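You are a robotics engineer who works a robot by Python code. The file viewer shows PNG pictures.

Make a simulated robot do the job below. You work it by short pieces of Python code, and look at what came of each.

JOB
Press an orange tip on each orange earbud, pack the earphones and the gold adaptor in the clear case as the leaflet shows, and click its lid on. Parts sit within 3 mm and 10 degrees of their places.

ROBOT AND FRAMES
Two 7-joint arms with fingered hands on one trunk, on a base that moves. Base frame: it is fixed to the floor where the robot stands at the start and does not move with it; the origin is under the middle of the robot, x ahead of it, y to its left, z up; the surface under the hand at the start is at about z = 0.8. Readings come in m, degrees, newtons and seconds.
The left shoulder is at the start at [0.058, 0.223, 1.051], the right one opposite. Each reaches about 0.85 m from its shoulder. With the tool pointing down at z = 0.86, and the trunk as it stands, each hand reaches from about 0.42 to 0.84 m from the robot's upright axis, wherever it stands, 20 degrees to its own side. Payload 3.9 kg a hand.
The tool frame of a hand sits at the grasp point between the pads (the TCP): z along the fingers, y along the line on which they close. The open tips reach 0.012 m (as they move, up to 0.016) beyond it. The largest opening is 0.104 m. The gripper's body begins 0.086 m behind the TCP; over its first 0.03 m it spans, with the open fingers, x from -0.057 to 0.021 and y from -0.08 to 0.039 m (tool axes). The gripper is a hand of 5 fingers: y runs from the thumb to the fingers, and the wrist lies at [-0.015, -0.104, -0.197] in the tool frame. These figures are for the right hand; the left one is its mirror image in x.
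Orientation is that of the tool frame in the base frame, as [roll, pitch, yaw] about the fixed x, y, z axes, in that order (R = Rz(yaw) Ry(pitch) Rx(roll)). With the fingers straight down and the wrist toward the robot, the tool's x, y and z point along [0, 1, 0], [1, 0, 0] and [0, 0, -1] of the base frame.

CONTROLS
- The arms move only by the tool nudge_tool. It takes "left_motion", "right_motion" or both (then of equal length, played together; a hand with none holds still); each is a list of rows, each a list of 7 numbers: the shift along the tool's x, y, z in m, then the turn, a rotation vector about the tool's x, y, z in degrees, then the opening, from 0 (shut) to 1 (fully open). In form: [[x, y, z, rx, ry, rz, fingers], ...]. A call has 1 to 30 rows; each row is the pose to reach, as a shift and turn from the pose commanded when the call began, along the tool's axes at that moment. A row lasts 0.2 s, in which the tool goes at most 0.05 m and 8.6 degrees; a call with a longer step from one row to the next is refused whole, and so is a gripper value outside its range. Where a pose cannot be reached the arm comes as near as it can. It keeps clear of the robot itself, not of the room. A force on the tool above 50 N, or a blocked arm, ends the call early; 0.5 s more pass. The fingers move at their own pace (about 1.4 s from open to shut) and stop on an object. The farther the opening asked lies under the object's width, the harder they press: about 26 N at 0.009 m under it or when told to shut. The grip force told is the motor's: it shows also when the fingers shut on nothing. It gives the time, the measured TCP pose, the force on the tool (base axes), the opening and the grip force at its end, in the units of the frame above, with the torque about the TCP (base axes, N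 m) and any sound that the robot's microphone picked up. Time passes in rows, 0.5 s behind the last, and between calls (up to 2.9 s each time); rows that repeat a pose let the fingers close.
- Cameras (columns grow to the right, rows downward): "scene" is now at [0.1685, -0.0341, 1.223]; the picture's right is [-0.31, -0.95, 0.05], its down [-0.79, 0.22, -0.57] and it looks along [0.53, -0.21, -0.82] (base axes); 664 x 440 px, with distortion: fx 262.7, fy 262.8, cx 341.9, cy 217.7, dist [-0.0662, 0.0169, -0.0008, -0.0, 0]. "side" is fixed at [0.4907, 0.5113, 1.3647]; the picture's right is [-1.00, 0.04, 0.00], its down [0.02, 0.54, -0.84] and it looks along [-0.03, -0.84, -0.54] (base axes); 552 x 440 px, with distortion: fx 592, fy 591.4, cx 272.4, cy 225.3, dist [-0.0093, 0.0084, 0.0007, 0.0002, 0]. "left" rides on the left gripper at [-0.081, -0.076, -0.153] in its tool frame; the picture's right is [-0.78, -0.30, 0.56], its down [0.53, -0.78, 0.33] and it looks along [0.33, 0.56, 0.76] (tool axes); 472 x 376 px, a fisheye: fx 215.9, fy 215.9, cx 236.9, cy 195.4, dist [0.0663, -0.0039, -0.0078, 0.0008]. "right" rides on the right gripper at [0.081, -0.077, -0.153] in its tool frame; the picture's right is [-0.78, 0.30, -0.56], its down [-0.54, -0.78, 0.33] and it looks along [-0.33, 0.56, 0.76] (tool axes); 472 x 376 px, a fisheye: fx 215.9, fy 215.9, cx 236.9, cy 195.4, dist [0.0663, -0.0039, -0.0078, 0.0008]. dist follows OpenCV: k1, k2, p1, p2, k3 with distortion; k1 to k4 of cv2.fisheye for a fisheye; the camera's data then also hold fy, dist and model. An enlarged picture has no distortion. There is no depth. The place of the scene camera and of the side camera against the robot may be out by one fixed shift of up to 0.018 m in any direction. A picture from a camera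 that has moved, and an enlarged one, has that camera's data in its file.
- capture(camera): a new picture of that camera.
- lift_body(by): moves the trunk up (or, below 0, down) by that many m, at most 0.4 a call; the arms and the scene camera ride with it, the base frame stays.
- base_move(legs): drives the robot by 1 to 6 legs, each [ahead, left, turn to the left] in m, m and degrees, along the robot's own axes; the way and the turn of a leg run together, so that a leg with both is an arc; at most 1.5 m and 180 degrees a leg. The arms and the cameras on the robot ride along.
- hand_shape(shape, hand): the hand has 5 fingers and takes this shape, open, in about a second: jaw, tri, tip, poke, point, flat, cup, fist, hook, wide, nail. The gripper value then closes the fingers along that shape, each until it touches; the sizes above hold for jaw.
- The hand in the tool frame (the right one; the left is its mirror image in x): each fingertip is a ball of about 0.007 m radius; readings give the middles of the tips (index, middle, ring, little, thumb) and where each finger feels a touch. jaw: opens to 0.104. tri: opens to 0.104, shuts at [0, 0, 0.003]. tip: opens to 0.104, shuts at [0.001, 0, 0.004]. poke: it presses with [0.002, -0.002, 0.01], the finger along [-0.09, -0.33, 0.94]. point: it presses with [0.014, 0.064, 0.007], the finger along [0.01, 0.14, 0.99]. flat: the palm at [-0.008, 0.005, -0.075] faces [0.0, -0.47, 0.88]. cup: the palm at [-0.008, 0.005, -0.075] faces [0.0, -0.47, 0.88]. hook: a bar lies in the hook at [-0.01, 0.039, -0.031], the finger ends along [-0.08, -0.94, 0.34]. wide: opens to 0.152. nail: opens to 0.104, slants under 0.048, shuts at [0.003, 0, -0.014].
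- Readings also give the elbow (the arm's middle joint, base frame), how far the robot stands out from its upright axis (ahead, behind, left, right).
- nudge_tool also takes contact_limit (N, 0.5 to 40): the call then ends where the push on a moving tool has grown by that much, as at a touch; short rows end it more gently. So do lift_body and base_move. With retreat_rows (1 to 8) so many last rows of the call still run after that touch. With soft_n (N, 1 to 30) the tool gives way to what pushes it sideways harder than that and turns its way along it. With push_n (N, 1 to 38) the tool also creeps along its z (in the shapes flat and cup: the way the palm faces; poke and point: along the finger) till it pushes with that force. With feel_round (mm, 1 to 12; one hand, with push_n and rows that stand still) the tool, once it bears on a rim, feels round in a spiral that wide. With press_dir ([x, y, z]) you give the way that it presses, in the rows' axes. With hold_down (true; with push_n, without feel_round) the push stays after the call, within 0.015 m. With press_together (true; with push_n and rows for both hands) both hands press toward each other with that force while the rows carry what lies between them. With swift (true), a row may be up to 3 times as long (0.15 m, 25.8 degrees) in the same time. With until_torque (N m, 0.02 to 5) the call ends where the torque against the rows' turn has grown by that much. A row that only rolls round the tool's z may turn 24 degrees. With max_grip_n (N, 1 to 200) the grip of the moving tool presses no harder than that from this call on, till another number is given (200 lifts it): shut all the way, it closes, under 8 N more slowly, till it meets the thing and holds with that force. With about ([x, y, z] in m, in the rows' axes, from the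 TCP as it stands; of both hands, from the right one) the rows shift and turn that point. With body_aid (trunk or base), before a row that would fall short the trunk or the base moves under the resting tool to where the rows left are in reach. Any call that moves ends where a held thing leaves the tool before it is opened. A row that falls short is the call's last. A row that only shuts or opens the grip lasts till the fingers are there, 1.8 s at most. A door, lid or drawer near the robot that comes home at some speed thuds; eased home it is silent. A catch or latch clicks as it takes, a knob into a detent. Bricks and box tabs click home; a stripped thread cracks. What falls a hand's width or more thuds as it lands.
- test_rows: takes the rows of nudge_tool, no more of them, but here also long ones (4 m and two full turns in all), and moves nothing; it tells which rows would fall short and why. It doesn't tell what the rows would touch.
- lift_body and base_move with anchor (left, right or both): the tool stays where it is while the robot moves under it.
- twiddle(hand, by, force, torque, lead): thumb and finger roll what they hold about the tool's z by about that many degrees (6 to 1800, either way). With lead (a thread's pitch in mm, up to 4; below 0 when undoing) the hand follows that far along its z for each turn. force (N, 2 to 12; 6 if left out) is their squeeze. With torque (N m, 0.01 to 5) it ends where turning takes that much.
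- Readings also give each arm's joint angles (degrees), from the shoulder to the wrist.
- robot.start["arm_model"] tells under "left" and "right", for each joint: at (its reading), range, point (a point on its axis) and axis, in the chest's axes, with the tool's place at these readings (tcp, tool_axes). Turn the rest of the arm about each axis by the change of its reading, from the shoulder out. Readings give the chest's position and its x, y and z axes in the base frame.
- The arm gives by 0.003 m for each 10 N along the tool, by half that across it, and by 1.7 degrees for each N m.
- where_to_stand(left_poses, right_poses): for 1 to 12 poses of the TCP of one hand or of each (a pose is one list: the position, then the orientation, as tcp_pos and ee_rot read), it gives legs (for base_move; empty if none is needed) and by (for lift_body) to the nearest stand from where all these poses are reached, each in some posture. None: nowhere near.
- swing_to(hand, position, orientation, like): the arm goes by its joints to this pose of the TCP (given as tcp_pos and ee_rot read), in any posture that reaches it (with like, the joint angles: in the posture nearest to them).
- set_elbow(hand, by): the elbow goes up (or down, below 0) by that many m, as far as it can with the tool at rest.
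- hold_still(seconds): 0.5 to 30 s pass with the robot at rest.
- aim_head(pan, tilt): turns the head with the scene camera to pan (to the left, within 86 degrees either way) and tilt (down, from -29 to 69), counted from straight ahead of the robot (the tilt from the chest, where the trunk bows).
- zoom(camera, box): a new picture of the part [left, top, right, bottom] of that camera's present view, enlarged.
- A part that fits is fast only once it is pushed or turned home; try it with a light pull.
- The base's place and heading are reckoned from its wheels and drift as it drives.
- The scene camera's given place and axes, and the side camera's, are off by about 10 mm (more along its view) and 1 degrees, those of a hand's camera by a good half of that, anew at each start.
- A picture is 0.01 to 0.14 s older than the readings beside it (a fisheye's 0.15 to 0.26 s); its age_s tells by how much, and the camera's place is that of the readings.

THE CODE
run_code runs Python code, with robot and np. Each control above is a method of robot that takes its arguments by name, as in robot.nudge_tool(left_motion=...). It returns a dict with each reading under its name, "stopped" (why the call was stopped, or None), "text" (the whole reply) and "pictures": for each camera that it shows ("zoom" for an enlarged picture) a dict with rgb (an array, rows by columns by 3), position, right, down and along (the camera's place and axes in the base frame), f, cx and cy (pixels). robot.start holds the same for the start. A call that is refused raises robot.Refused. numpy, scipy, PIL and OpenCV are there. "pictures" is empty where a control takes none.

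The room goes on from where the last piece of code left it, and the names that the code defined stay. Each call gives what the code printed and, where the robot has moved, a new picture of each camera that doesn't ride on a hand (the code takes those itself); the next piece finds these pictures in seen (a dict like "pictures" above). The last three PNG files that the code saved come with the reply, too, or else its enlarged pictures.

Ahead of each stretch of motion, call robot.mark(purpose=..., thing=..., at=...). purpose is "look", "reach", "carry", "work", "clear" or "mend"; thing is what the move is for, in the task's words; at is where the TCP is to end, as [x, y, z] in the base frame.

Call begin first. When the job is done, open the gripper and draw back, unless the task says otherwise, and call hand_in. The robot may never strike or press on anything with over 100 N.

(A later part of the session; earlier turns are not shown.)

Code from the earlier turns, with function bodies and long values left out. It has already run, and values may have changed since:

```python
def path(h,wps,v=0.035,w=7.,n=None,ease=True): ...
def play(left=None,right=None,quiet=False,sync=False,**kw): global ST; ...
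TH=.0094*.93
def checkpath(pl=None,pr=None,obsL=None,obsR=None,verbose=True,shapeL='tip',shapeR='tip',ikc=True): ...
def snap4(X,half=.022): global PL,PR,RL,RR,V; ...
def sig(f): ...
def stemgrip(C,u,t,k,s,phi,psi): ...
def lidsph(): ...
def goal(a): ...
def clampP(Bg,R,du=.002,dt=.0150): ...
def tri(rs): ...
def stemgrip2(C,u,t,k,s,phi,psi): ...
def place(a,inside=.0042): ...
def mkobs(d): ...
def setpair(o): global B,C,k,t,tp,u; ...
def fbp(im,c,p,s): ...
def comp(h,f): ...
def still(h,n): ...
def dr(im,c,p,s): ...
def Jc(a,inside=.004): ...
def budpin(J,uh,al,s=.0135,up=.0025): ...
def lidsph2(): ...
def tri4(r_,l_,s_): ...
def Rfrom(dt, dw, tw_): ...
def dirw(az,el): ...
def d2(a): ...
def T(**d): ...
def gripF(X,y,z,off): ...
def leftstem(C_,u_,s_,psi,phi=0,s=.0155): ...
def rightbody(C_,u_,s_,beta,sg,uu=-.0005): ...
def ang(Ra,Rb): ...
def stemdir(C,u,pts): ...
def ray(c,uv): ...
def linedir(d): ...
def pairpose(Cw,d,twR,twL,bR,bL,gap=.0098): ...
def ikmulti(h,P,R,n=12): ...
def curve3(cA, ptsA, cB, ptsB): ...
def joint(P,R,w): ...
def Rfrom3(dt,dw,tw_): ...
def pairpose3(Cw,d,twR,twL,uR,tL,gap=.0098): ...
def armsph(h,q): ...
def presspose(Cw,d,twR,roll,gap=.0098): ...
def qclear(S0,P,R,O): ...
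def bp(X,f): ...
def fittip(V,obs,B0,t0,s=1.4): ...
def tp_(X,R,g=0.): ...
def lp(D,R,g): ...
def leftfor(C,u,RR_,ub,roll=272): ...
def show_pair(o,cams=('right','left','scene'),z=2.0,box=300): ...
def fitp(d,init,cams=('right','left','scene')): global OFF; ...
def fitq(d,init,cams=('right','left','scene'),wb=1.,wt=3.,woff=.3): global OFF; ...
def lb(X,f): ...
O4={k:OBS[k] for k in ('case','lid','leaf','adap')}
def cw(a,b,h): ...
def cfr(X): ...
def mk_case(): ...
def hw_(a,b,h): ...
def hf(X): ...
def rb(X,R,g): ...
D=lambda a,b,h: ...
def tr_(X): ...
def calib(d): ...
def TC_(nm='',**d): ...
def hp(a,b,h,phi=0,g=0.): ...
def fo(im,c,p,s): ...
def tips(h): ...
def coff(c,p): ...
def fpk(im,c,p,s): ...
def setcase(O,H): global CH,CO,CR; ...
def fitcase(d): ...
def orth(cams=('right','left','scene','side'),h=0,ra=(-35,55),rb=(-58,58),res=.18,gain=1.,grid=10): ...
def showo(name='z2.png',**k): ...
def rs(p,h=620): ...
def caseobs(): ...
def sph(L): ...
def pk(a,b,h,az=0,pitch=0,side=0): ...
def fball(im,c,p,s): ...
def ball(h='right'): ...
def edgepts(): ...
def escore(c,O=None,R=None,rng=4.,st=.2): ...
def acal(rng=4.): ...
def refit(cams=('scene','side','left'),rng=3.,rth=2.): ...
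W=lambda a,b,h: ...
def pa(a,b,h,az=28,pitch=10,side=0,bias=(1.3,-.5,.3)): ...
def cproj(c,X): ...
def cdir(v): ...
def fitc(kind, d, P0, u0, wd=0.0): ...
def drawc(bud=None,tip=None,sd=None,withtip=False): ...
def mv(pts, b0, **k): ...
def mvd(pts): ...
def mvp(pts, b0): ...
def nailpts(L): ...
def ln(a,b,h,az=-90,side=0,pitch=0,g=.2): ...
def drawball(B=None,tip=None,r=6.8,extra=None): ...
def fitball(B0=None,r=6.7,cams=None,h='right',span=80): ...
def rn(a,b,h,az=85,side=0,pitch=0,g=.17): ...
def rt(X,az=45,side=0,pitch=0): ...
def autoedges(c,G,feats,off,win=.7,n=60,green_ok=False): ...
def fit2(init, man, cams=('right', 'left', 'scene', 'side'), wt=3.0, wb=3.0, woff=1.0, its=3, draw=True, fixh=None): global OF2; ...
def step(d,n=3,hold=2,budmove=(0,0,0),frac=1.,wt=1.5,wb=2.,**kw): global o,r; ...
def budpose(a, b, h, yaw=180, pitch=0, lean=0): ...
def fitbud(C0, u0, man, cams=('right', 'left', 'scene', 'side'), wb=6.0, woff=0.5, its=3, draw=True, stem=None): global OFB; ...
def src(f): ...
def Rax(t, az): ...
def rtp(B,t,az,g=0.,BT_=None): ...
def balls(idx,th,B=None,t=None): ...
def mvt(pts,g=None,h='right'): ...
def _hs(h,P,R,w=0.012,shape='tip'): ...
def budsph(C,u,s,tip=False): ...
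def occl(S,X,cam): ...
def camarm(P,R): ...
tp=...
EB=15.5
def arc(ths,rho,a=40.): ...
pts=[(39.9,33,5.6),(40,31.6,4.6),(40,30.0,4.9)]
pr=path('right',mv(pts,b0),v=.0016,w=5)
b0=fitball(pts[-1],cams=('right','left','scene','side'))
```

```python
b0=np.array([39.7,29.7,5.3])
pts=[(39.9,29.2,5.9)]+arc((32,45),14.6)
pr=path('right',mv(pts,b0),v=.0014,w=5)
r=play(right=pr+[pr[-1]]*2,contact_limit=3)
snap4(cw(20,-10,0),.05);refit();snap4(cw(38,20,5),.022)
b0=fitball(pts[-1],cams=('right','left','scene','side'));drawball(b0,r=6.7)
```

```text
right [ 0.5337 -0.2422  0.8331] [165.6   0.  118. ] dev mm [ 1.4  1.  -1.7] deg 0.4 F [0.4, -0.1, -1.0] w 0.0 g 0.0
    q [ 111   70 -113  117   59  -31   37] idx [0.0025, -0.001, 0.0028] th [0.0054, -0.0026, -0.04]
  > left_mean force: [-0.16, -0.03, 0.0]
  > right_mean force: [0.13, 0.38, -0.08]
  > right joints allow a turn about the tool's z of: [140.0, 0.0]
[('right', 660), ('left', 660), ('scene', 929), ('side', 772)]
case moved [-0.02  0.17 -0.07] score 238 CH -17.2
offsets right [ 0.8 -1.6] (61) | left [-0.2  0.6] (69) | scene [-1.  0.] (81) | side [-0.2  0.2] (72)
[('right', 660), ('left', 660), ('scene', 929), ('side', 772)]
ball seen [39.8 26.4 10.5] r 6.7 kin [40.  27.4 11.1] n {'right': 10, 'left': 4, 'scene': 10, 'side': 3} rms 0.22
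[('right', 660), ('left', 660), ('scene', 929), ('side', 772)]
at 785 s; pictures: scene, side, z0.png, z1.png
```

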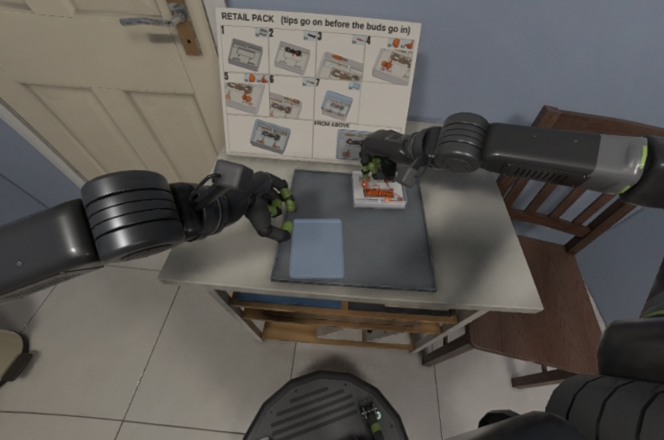

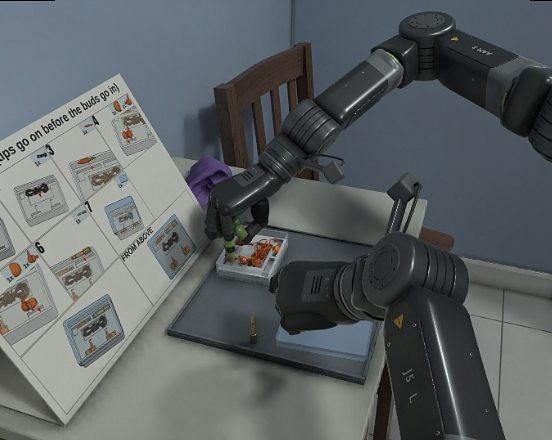

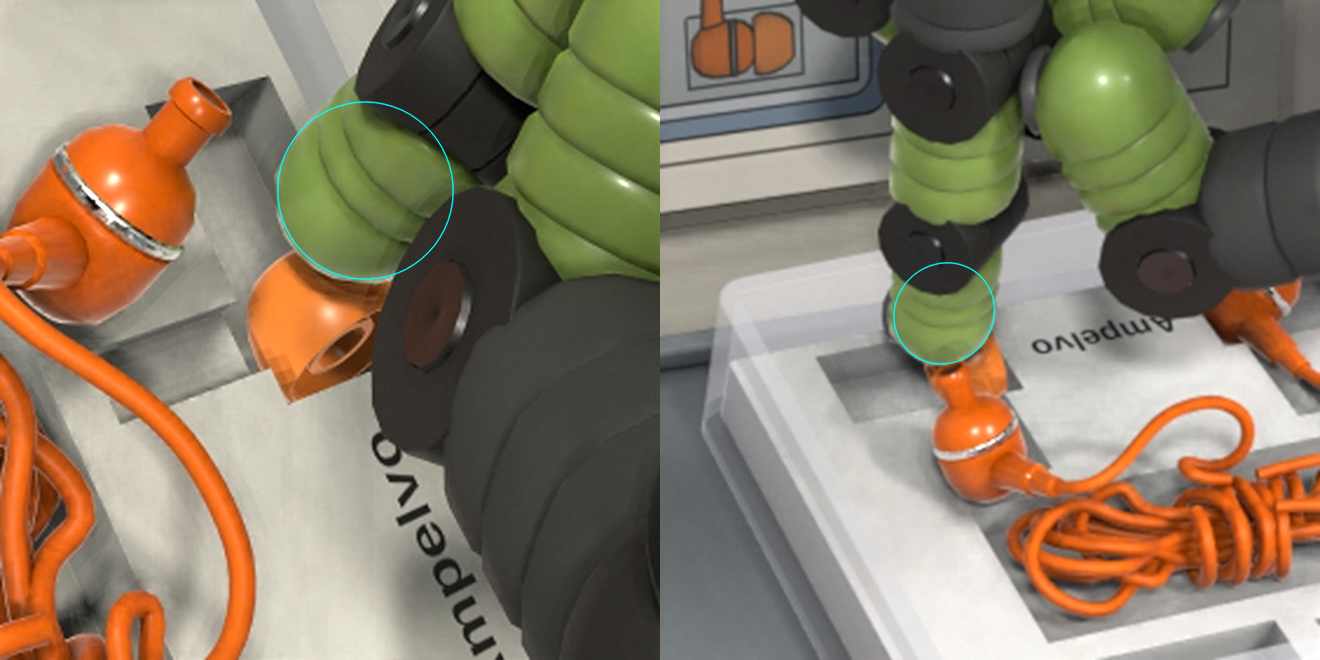

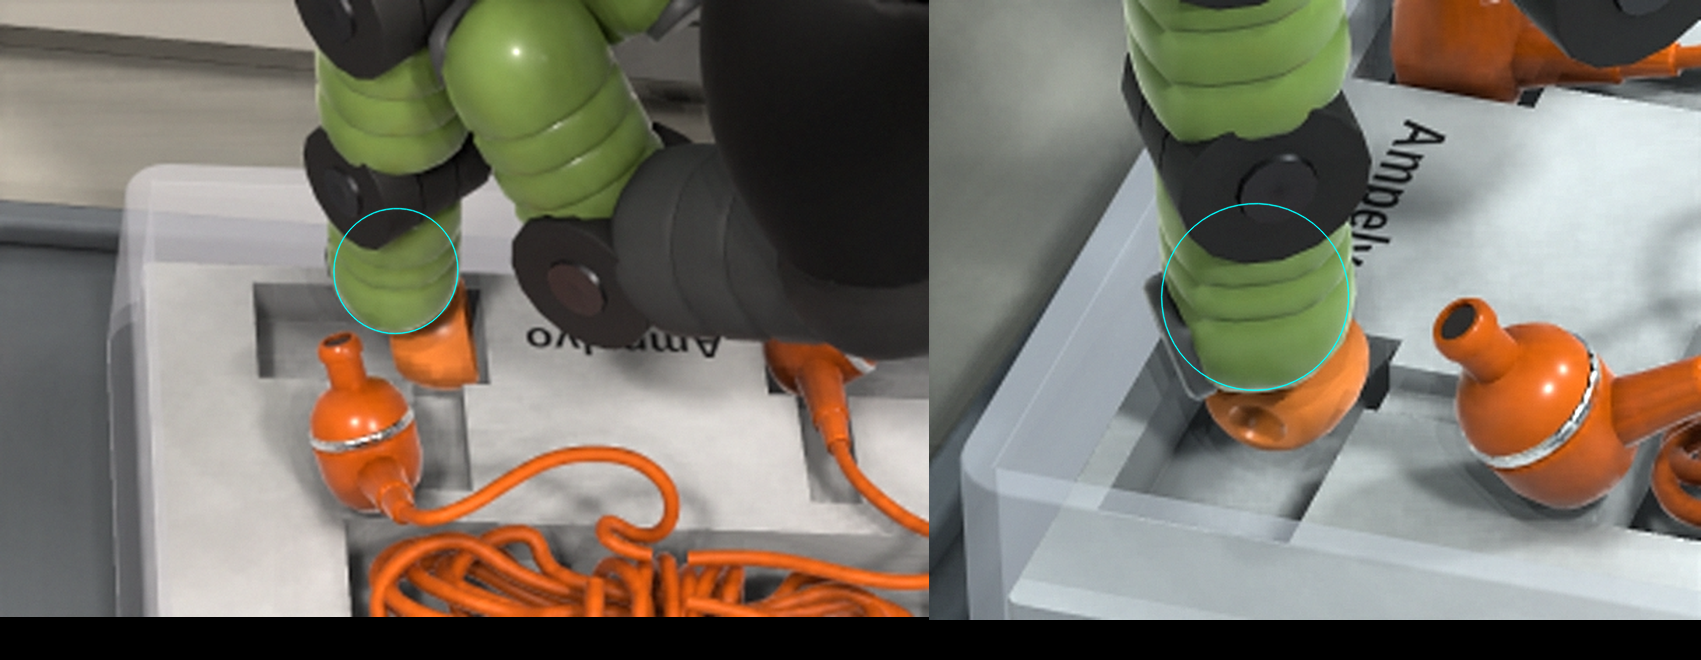

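```python
pts=[(39.7,30,10),(39.6,32.6,6.5),(39.6,32.0,3.3),(39.7,29.2,3.3)]
pr=path('right',mv(pts,b0),v=.0018,w=5)
r=play(right=pr+[pr[-1]]*2,contact_limit=2.5)
snap4(cw(20,-10,0),.05);refit();snap4(cw(38,22,3),.02)
b0=fitball(pts[-1],cams=('right','left','scene','side'));drawball(b0,r=6.7)
```

```text
right [ 0.5332 -0.2393  0.8277] [165.6   0.  118. ] dev mm [0.2 1.2 0. ] deg 0.4 F [0.0, 0.8, -0.1] w 0.0 g 0.1
    q [ 110   69 -113  117   57  -30   39] idx [0.0033, -0.0007, 0.0032] th [0.0054, -0.0026, -0.04]
  > left_mean force: [-0.26, 0.14, 0.2]
  > right_mean force: [0.35, 0.15, -0.09]
  > right_touch: [[-0.0019, -0.0042, 0.0034], -, -, -, -]
  > right joints allow a turn about the tool's z of: [140.0, 0.0]
[('right', 660), ('left', 660), ('scene', 929), ('side', 772)]
case moved [-0.01 -0.31  0.09] score 229 CH -17.1
offsets right [ 0.8 -2.4] (60) | left [0.  0.6] (67) | scene [-1.2  0. ] (74) | side [0.2 0. ] (71)
[('right', 660), ('left', 660), ('scene', 929), ('side', 772)]
ball seen [39.4 29.4  3.3] r 6.7 kin [39.7 31.   4.7] n {'right': 3, 'left': 6, 'scene': 3, 'side': 8} rms 0.26
[('right', 660), ('left', 660), ('scene', 929), ('side', 772)]
at 788 s; pictures: scene, side, z0.png, z1.png
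```

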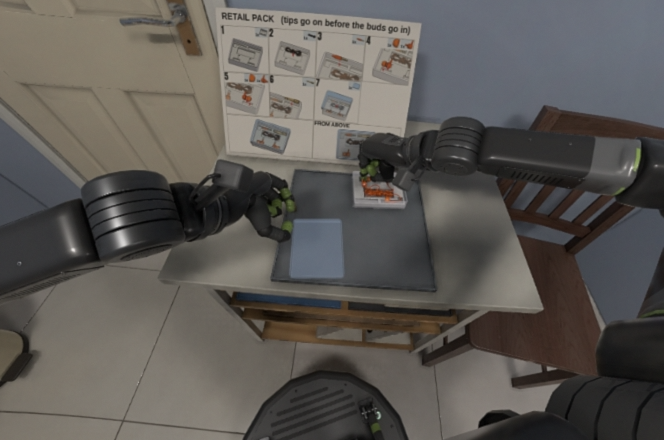

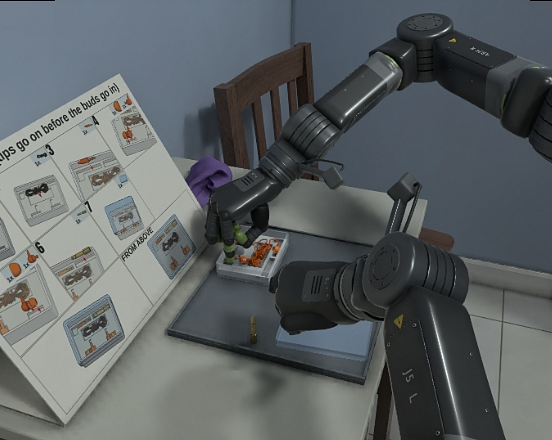

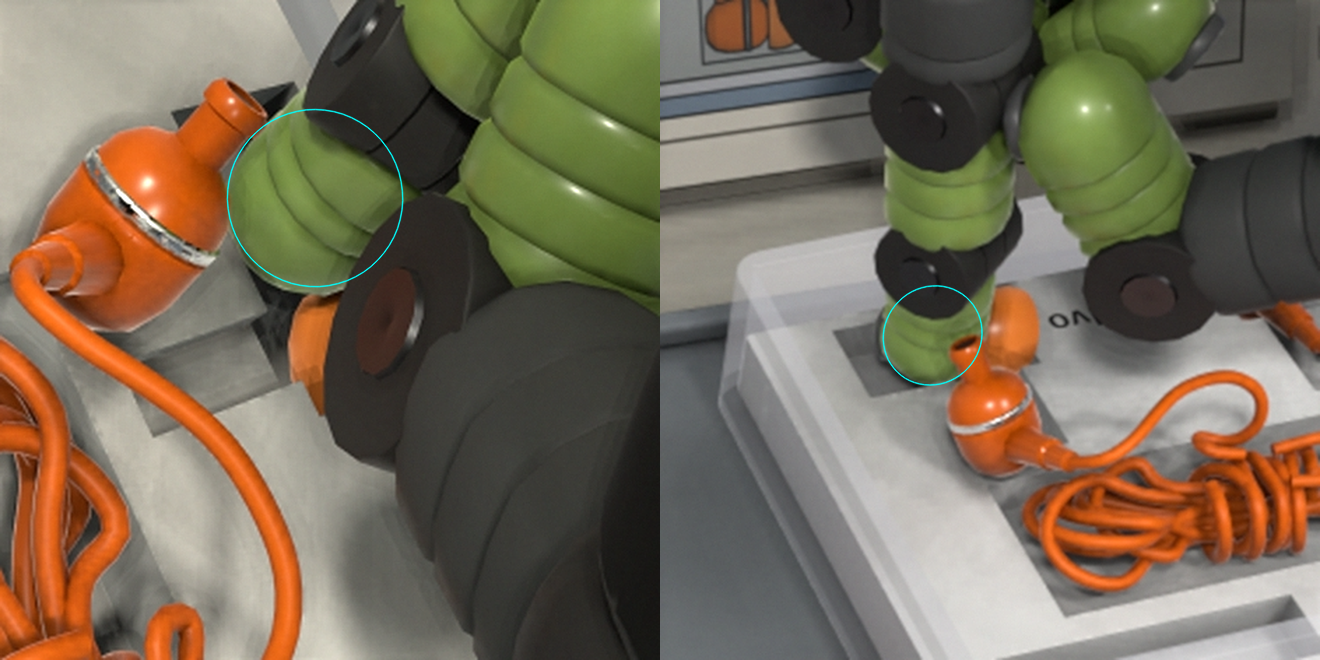

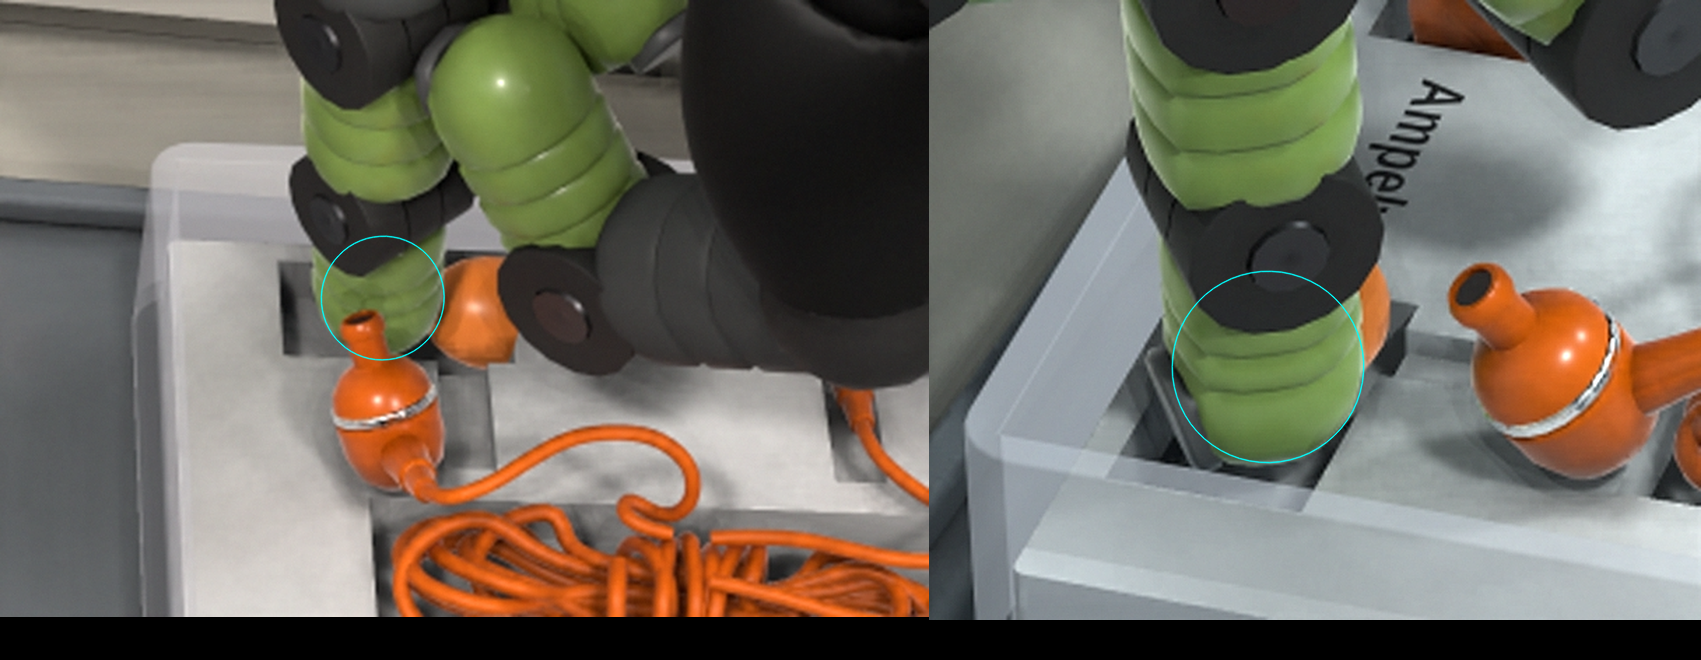

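```python
pts=arc((20,),14.0,39.6)+arc((33,),13.7,39.6)+arc((47,),13.5,39.6)
pr=path('right',mv(pts,b0),v=.0014,w=5)
r=play(right=pr+[pr[-1]]*1,contact_limit=3.5)
snap4(cw(20,-10,0),.05);refit();snap4(cw(38,18,5),.02)
b0=fitball(pts[-1],cams=('right','left','scene','side'));drawball(b0,r=6.7)
```

```text
right [ 0.531  -0.2441  0.8341] [165.6  -0.1 118. ] dev mm [-0.8  0.9 -0.2] deg 0.4 F [0.0, 0.1, -0.3] w 0.0 g 0.0
    q [ 111   70 -113  117   60  -31   36] idx [0.0029, -0.0012, 0.0027] th [0.007, -0.0042, -0.041]
  > right_touch: [[0.0006, -0.0047, 0.0061], -, -, -, -]
  > right joints allow a turn about the tool's z of: [140.0, 0.0]
[('right', 660), ('left', 660), ('scene', 929), ('side', 772)]
case moved [-0.07 -0.26 -0.2 ] score 237 CH -17.3
offsets right [ 0.8 -1.6] (61) | left [0.  0.6] (68) | scene [-1.2  0. ] (83) | side [-0.2  0.2] (73)
[('right', 660), ('left', 660), ('scene', 929), ('side', 772)]
ball seen [40.  25.  10.9] r 6.7 kin [40.5 26.  11.3] n {'right': 10, 'left': 3, 'scene': 9, 'side': 2} rms 0.21
[('right', 660), ('left', 660), ('scene', 929), ('side', 772)]
at 791 s; pictures: scene, side, z0.png, z1.png
```

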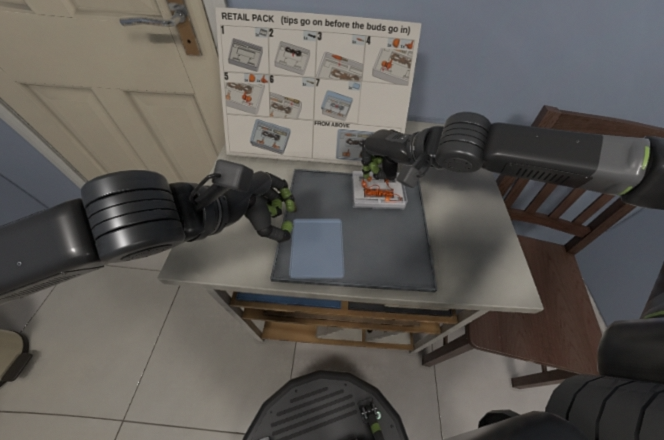

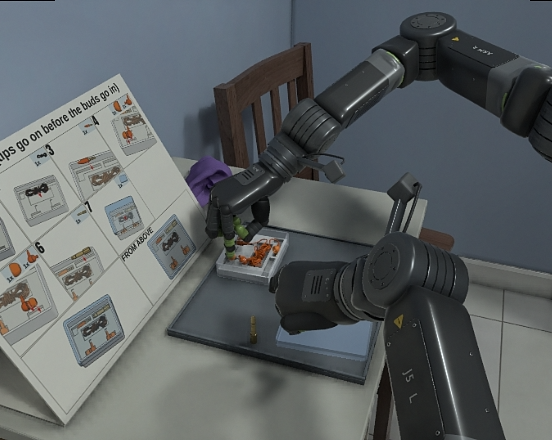

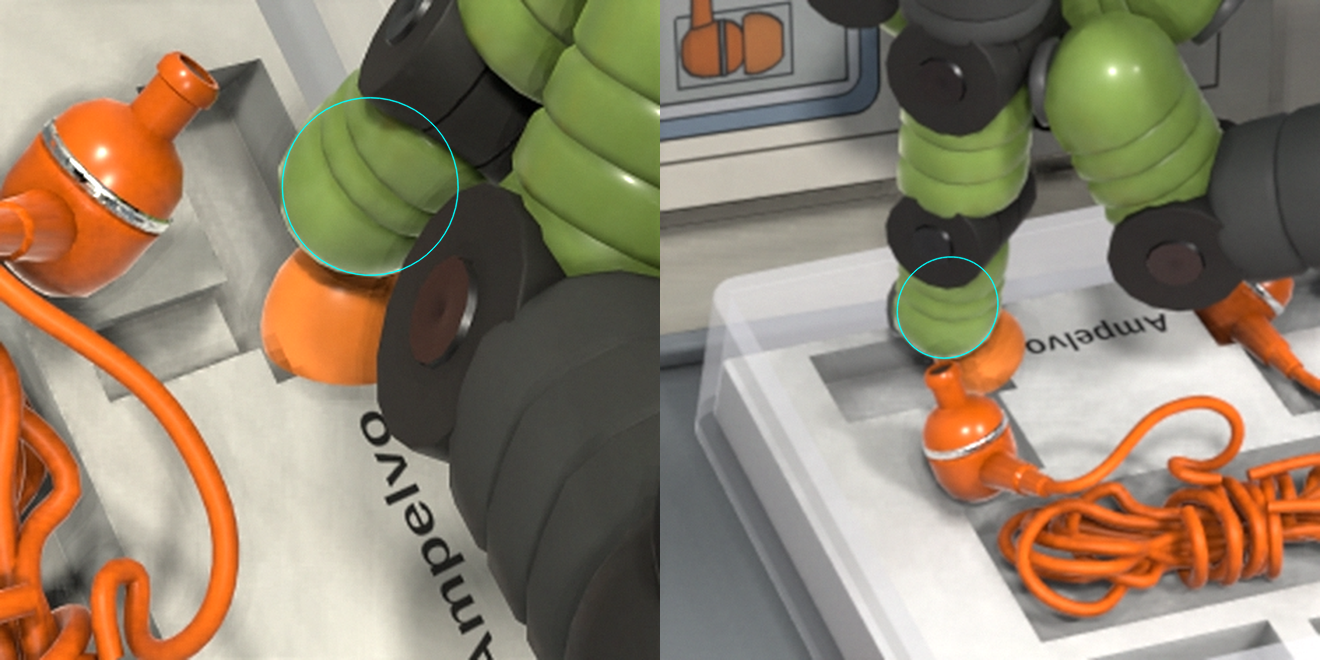

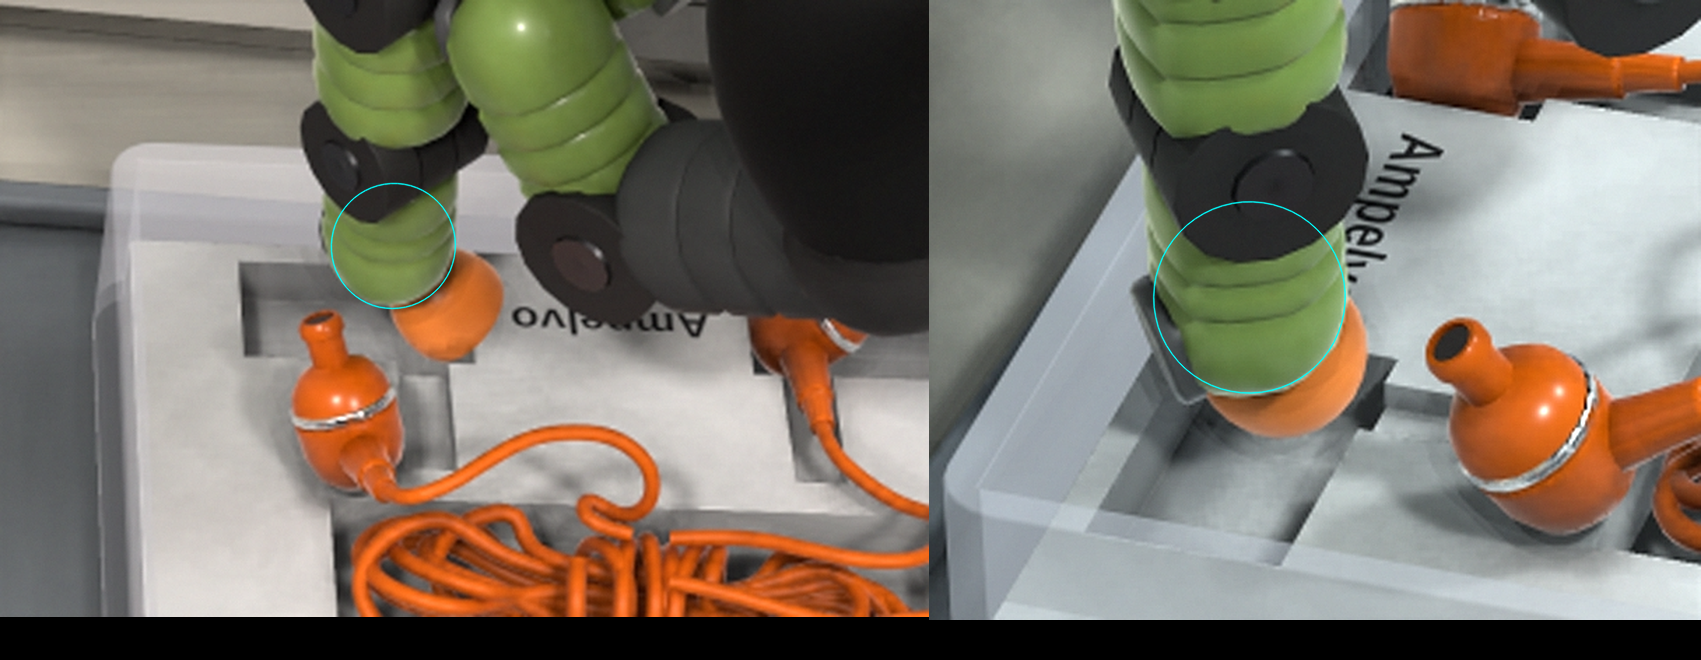

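```python
pts=arc((61,),14.0,40)+arc((75,),13.7,40)+[(40,15.3,12.9)]
pr=path('right',mv(pts,b0),v=.0014,w=5)
r=play(right=pr+[pr[-1]]*1,contact_limit=3.5)
snap4(cw(20,-10,0),.05);refit();snap4(cw(38,12,5),.022)
b0=fitball(pts[-1],cams=('right','left','scene','side'));drawball(b0,r=6.7)
```

```text
right [ 0.53   -0.2534  0.8349] [165.6  -0.1 118. ] dev mm [ 1.1  0.9 -1.4] deg 0.4 F [-0.4, 1.9, 1.9] w 0.0 g 0.0
    q [ 112   72 -113  117   62  -30   34] idx [0.0018, 0.001, 0.0027] th [0.0063, -0.0033, -0.0408]
  > right_touch: [[0.0022, 0.0024, 0.0092], -, -, -, -]
  > right joints allow a turn about the tool's z of: [140.0, 0.0]
[('right', 660), ('left', 660), ('scene', 929), ('side', 772)]
case moved [ 0.03 -0.08 -0.1 ] score 244 CH -17.4
offsets right [-0.2 -2.6] (64) | left [-0.2  0.6] (72) | scene [-1.  0.] (85) | side [0.  0.2] (73)
[('right', 660), ('left', 660), ('scene', 929), ('side', 772)]
ball seen [41.5 17.  12.5] r 6.7 kin [40.  18.4 12.7] n {'right': 6, 'left': 8, 'scene': 7, 'side': 3} rms 0.26
[('right', 660), ('left', 660), ('scene', 929), ('side', 772)]
at 793 s; pictures: scene, side, z0.png, z1.png
```

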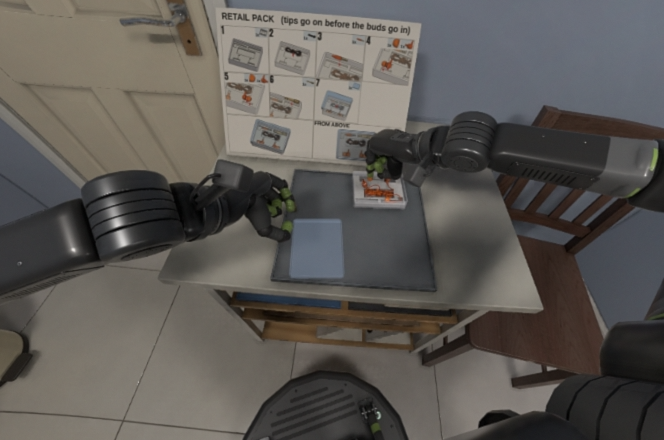

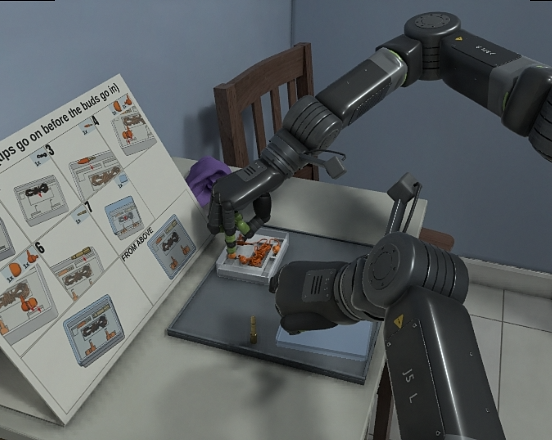

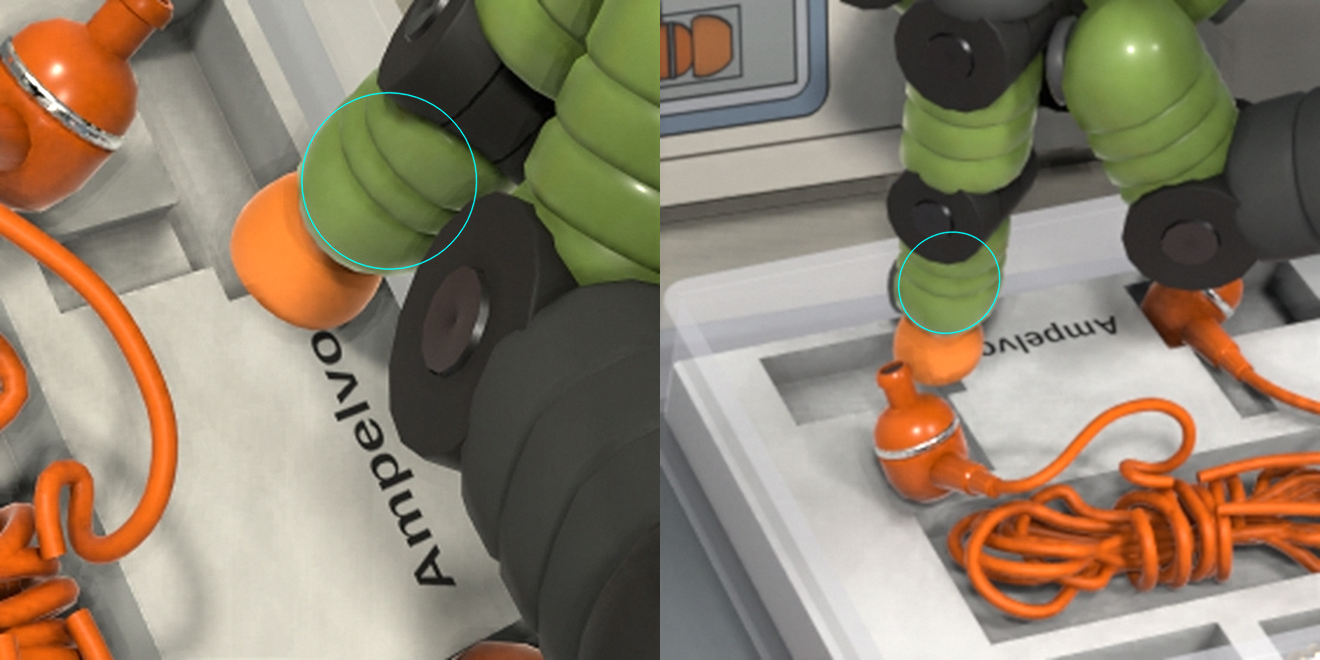

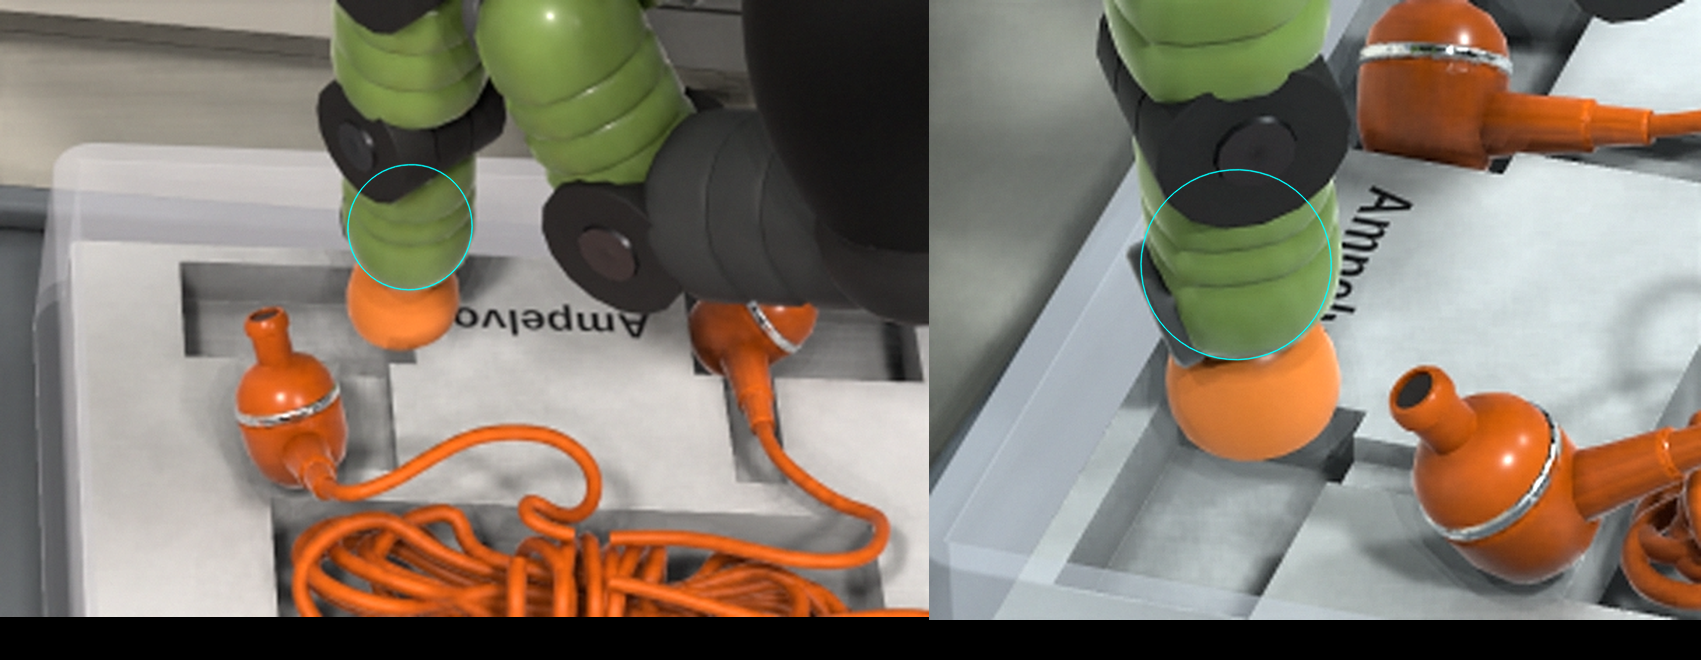

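```python
pr=path('right',mvd([(-.3,-1.5,.45),(-.8,-4.5,.7)]),v=.0012,w=5)
r=play(right=pr+[pr[-1]]*2,contact_limit=3.5)
snap4(cw(20,-10,0),.05);refit();snap4(cw(38,12,5),.022)
b0=fitball(b0+[-.8,-4,.5],cams=('right','left','scene','side'));drawball(b0,r=6.7)
```

```text
right [ 0.5258 -0.2574  0.8356] [165.7   0.  118. ] dev mm [-0.9  1.  -1.4] deg 0.3 F [0.1, -0.2, -0.7] w 0.0 g 0.1
    q [ 112   73 -113  117   63  -30   32] idx [0.0028, -0.0023, 0.002] th [0.005, -0.0044, -0.0412]
  > left_mean force: [-0.4, 0.13, 0.23]
  > right_mean force: [0.1, -0.09, 0.34]
  > right joints allow a turn about the tool's z of: [140.0, 0.0]
[('right', 660), ('left', 660), ('scene', 929), ('side', 772)]
case moved [-0.04  0.06 -0.03] score 255 CH -17.5
offsets right [ 0.6 -2.6] (65) | left [-0.2  0.6] (77) | scene [-1.  0.] (86) | side [0.2 0. ] (80)
[('right', 660), ('left', 660), ('scene', 929), ('side', 772)]
ball seen [36.5  9.9 14. ] r 6.7 kin [38.8 12.1 13.3] n {'right': 4, 'left': 5, 'scene': 5, 'side': 6} rms 0.43
[('right', 660), ('left', 660), ('scene', 929), ('side', 772)]
at 794 s; pictures: scene, side, z0.png, z1.png
```

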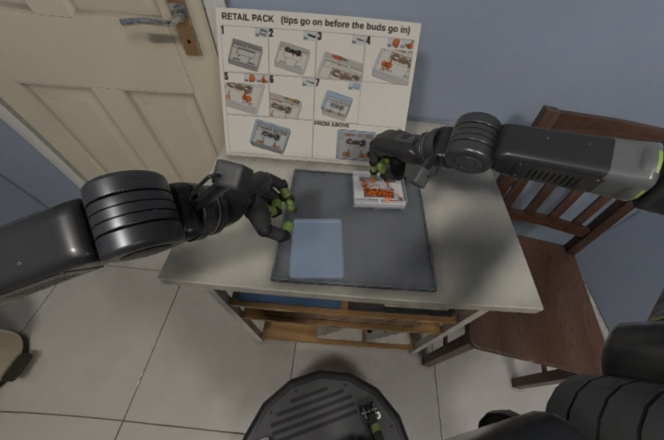

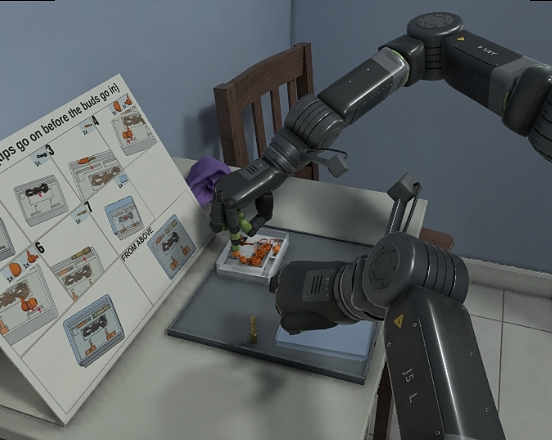

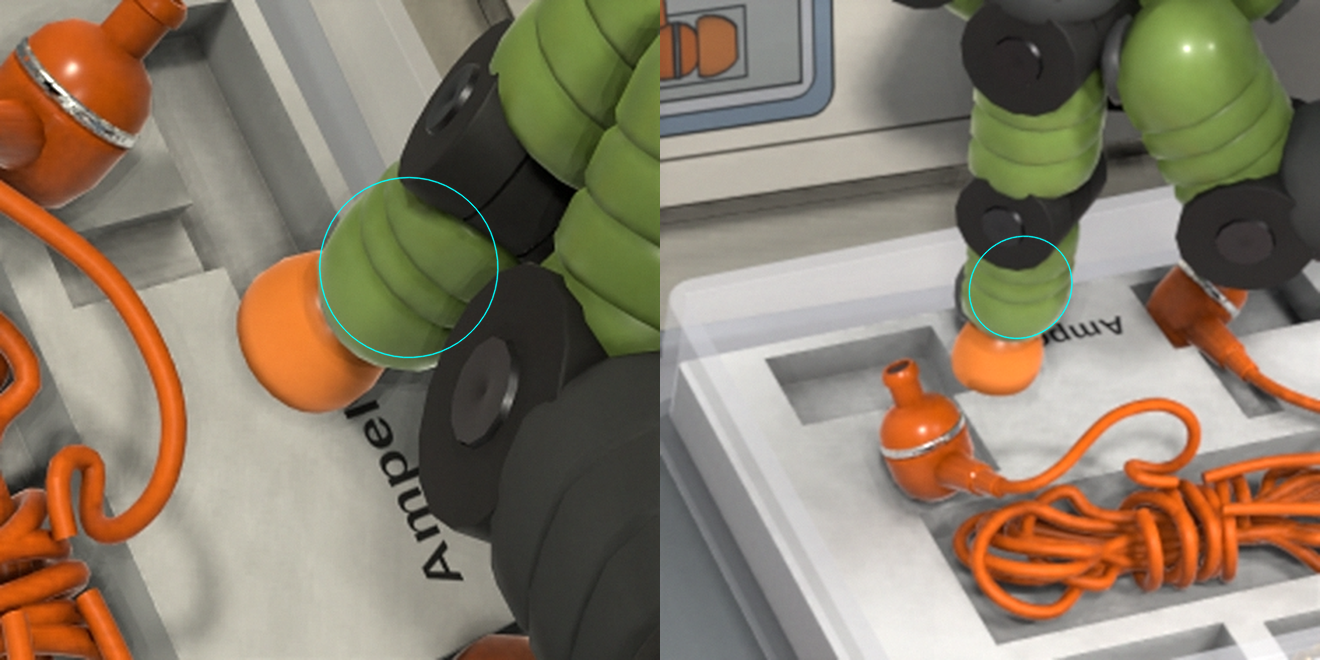

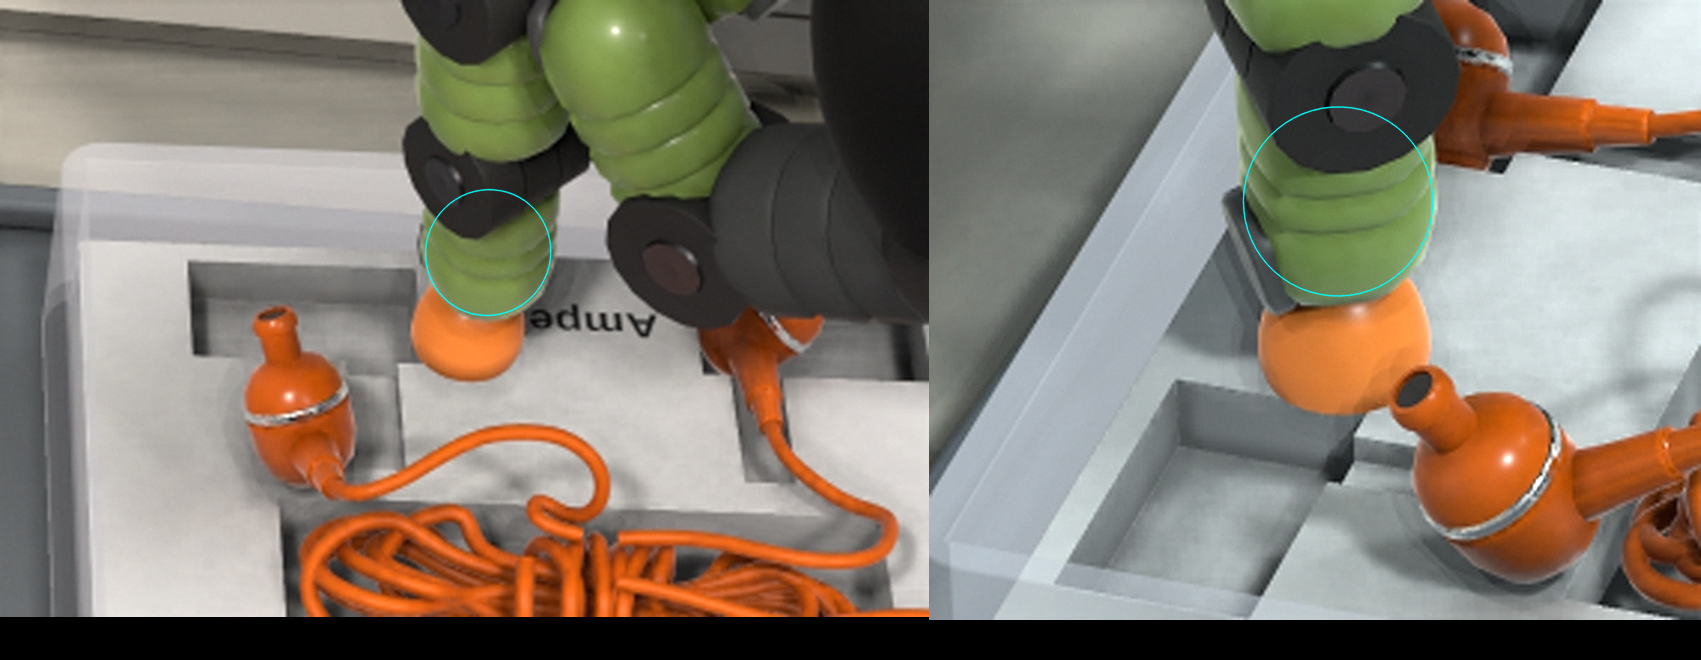

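```python
pr=path('right',mvd([(-1.5,-.8,-.3),(-3.8,-2.0,-.3)]),v=.0013,w=5)
r=play(right=pr+[pr[-1]],contact_limit=3.5)
b1=b0+[-3.8,-2,-.3]
pr=path('right',mv([b1+[0,0,4],(35,0,24),(40,-28,24),(40.5,-39,19)],b1),v=.008,w=5)
checkpath(None,pr,None,dict(O4),shapeL='nail',shapeR='poke')
robot.mark(purpose='mend',thing='bare left earbud, to stand it upright',at=pr[-1][0].tolist())
r=play(right=pr+[pr[-1]]*2,contact_limit=3.5)
snap4(cw(20,-10,0),.05);refit();snap4(cw(36,-14,6),.036)
b0=fitball((40.5,-39,19),cams=('right','left','scene','side'))
```

```text
right [ 0.5225 -0.2591  0.8361] [165.6  -0.1 118. ] dev mm [-0.   0.  -0.6] deg 0.4 F [-0.4, 0.9, 1.5] w 0.0 g 0.1
    q [ 112   73 -113  118   63  -30   32] idx [0.0019, 0.001, 0.003] th [0.0051, -0.0031, -0.0405]
  > right_touch: [[0.0021, 0.0027, 0.0101], -, -, -, -]
  > right joints allow a turn about the tool's z of: [140.0, 0.0]
8 rows {'r-case': (3.2, 7), 'r-lid': (120.2, 0), 'r-leaf': (26.6, 7), 'r-adap': (167.6, 0), 'r-low': (23.8, 7), 'r-ikerr': (-0.0, 7), 'r-margin': (27.1, 0), 'r-tab': (160.0, 7), 'hands': (172.9, 0)} {'left': [82, 33, -74, 126, 51, -65, 90], 'right': [74, 80, -70, 114, 77, -37, 9]}
right [ 0.5157 -0.305   0.841 ] [165.6  -0.1 118. ] dev mm [-0.2  1.2 -1. ] deg 0.4 F [-0.1, -0.8, 0.0] w 0.0 g 0.1
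    q [ 113   80 -113  115   77  -30   14] idx [0.0015, -0.0003, 0.003] th [0.0051, -0.0031, -0.0405]
  > left_mean force: [0.17, 0.16, -0.18]
  > right_mean force: [0.21, -0.36, 0.09]
  > right joints allow a turn about the tool's z of: [0.0, 0.0]
[('right', 660), ('left', 660), ('scene', 929), ('side', 772)]
case moved [ 0.   -0.05 -0.03] score 265 CH -17.5
offsets right [ 0.8 -2.8] (74) | left [0.  0.6] (79) | scene [-1.  0.] (89) | side [0.2 0. ] (83)
[('right', 660), ('left', 660), ('scene', 929), ('side', 772)]
ball seen [ 43.4 -37.9  18.1] r 6.8 kin [ 42.5 -36.2  20.2] n {'right': 18, 'left': 17, 'scene': 21, 'side': 14} rms 0.14
at 798 s; pictures: scene, side, z0.png, z1.png
```

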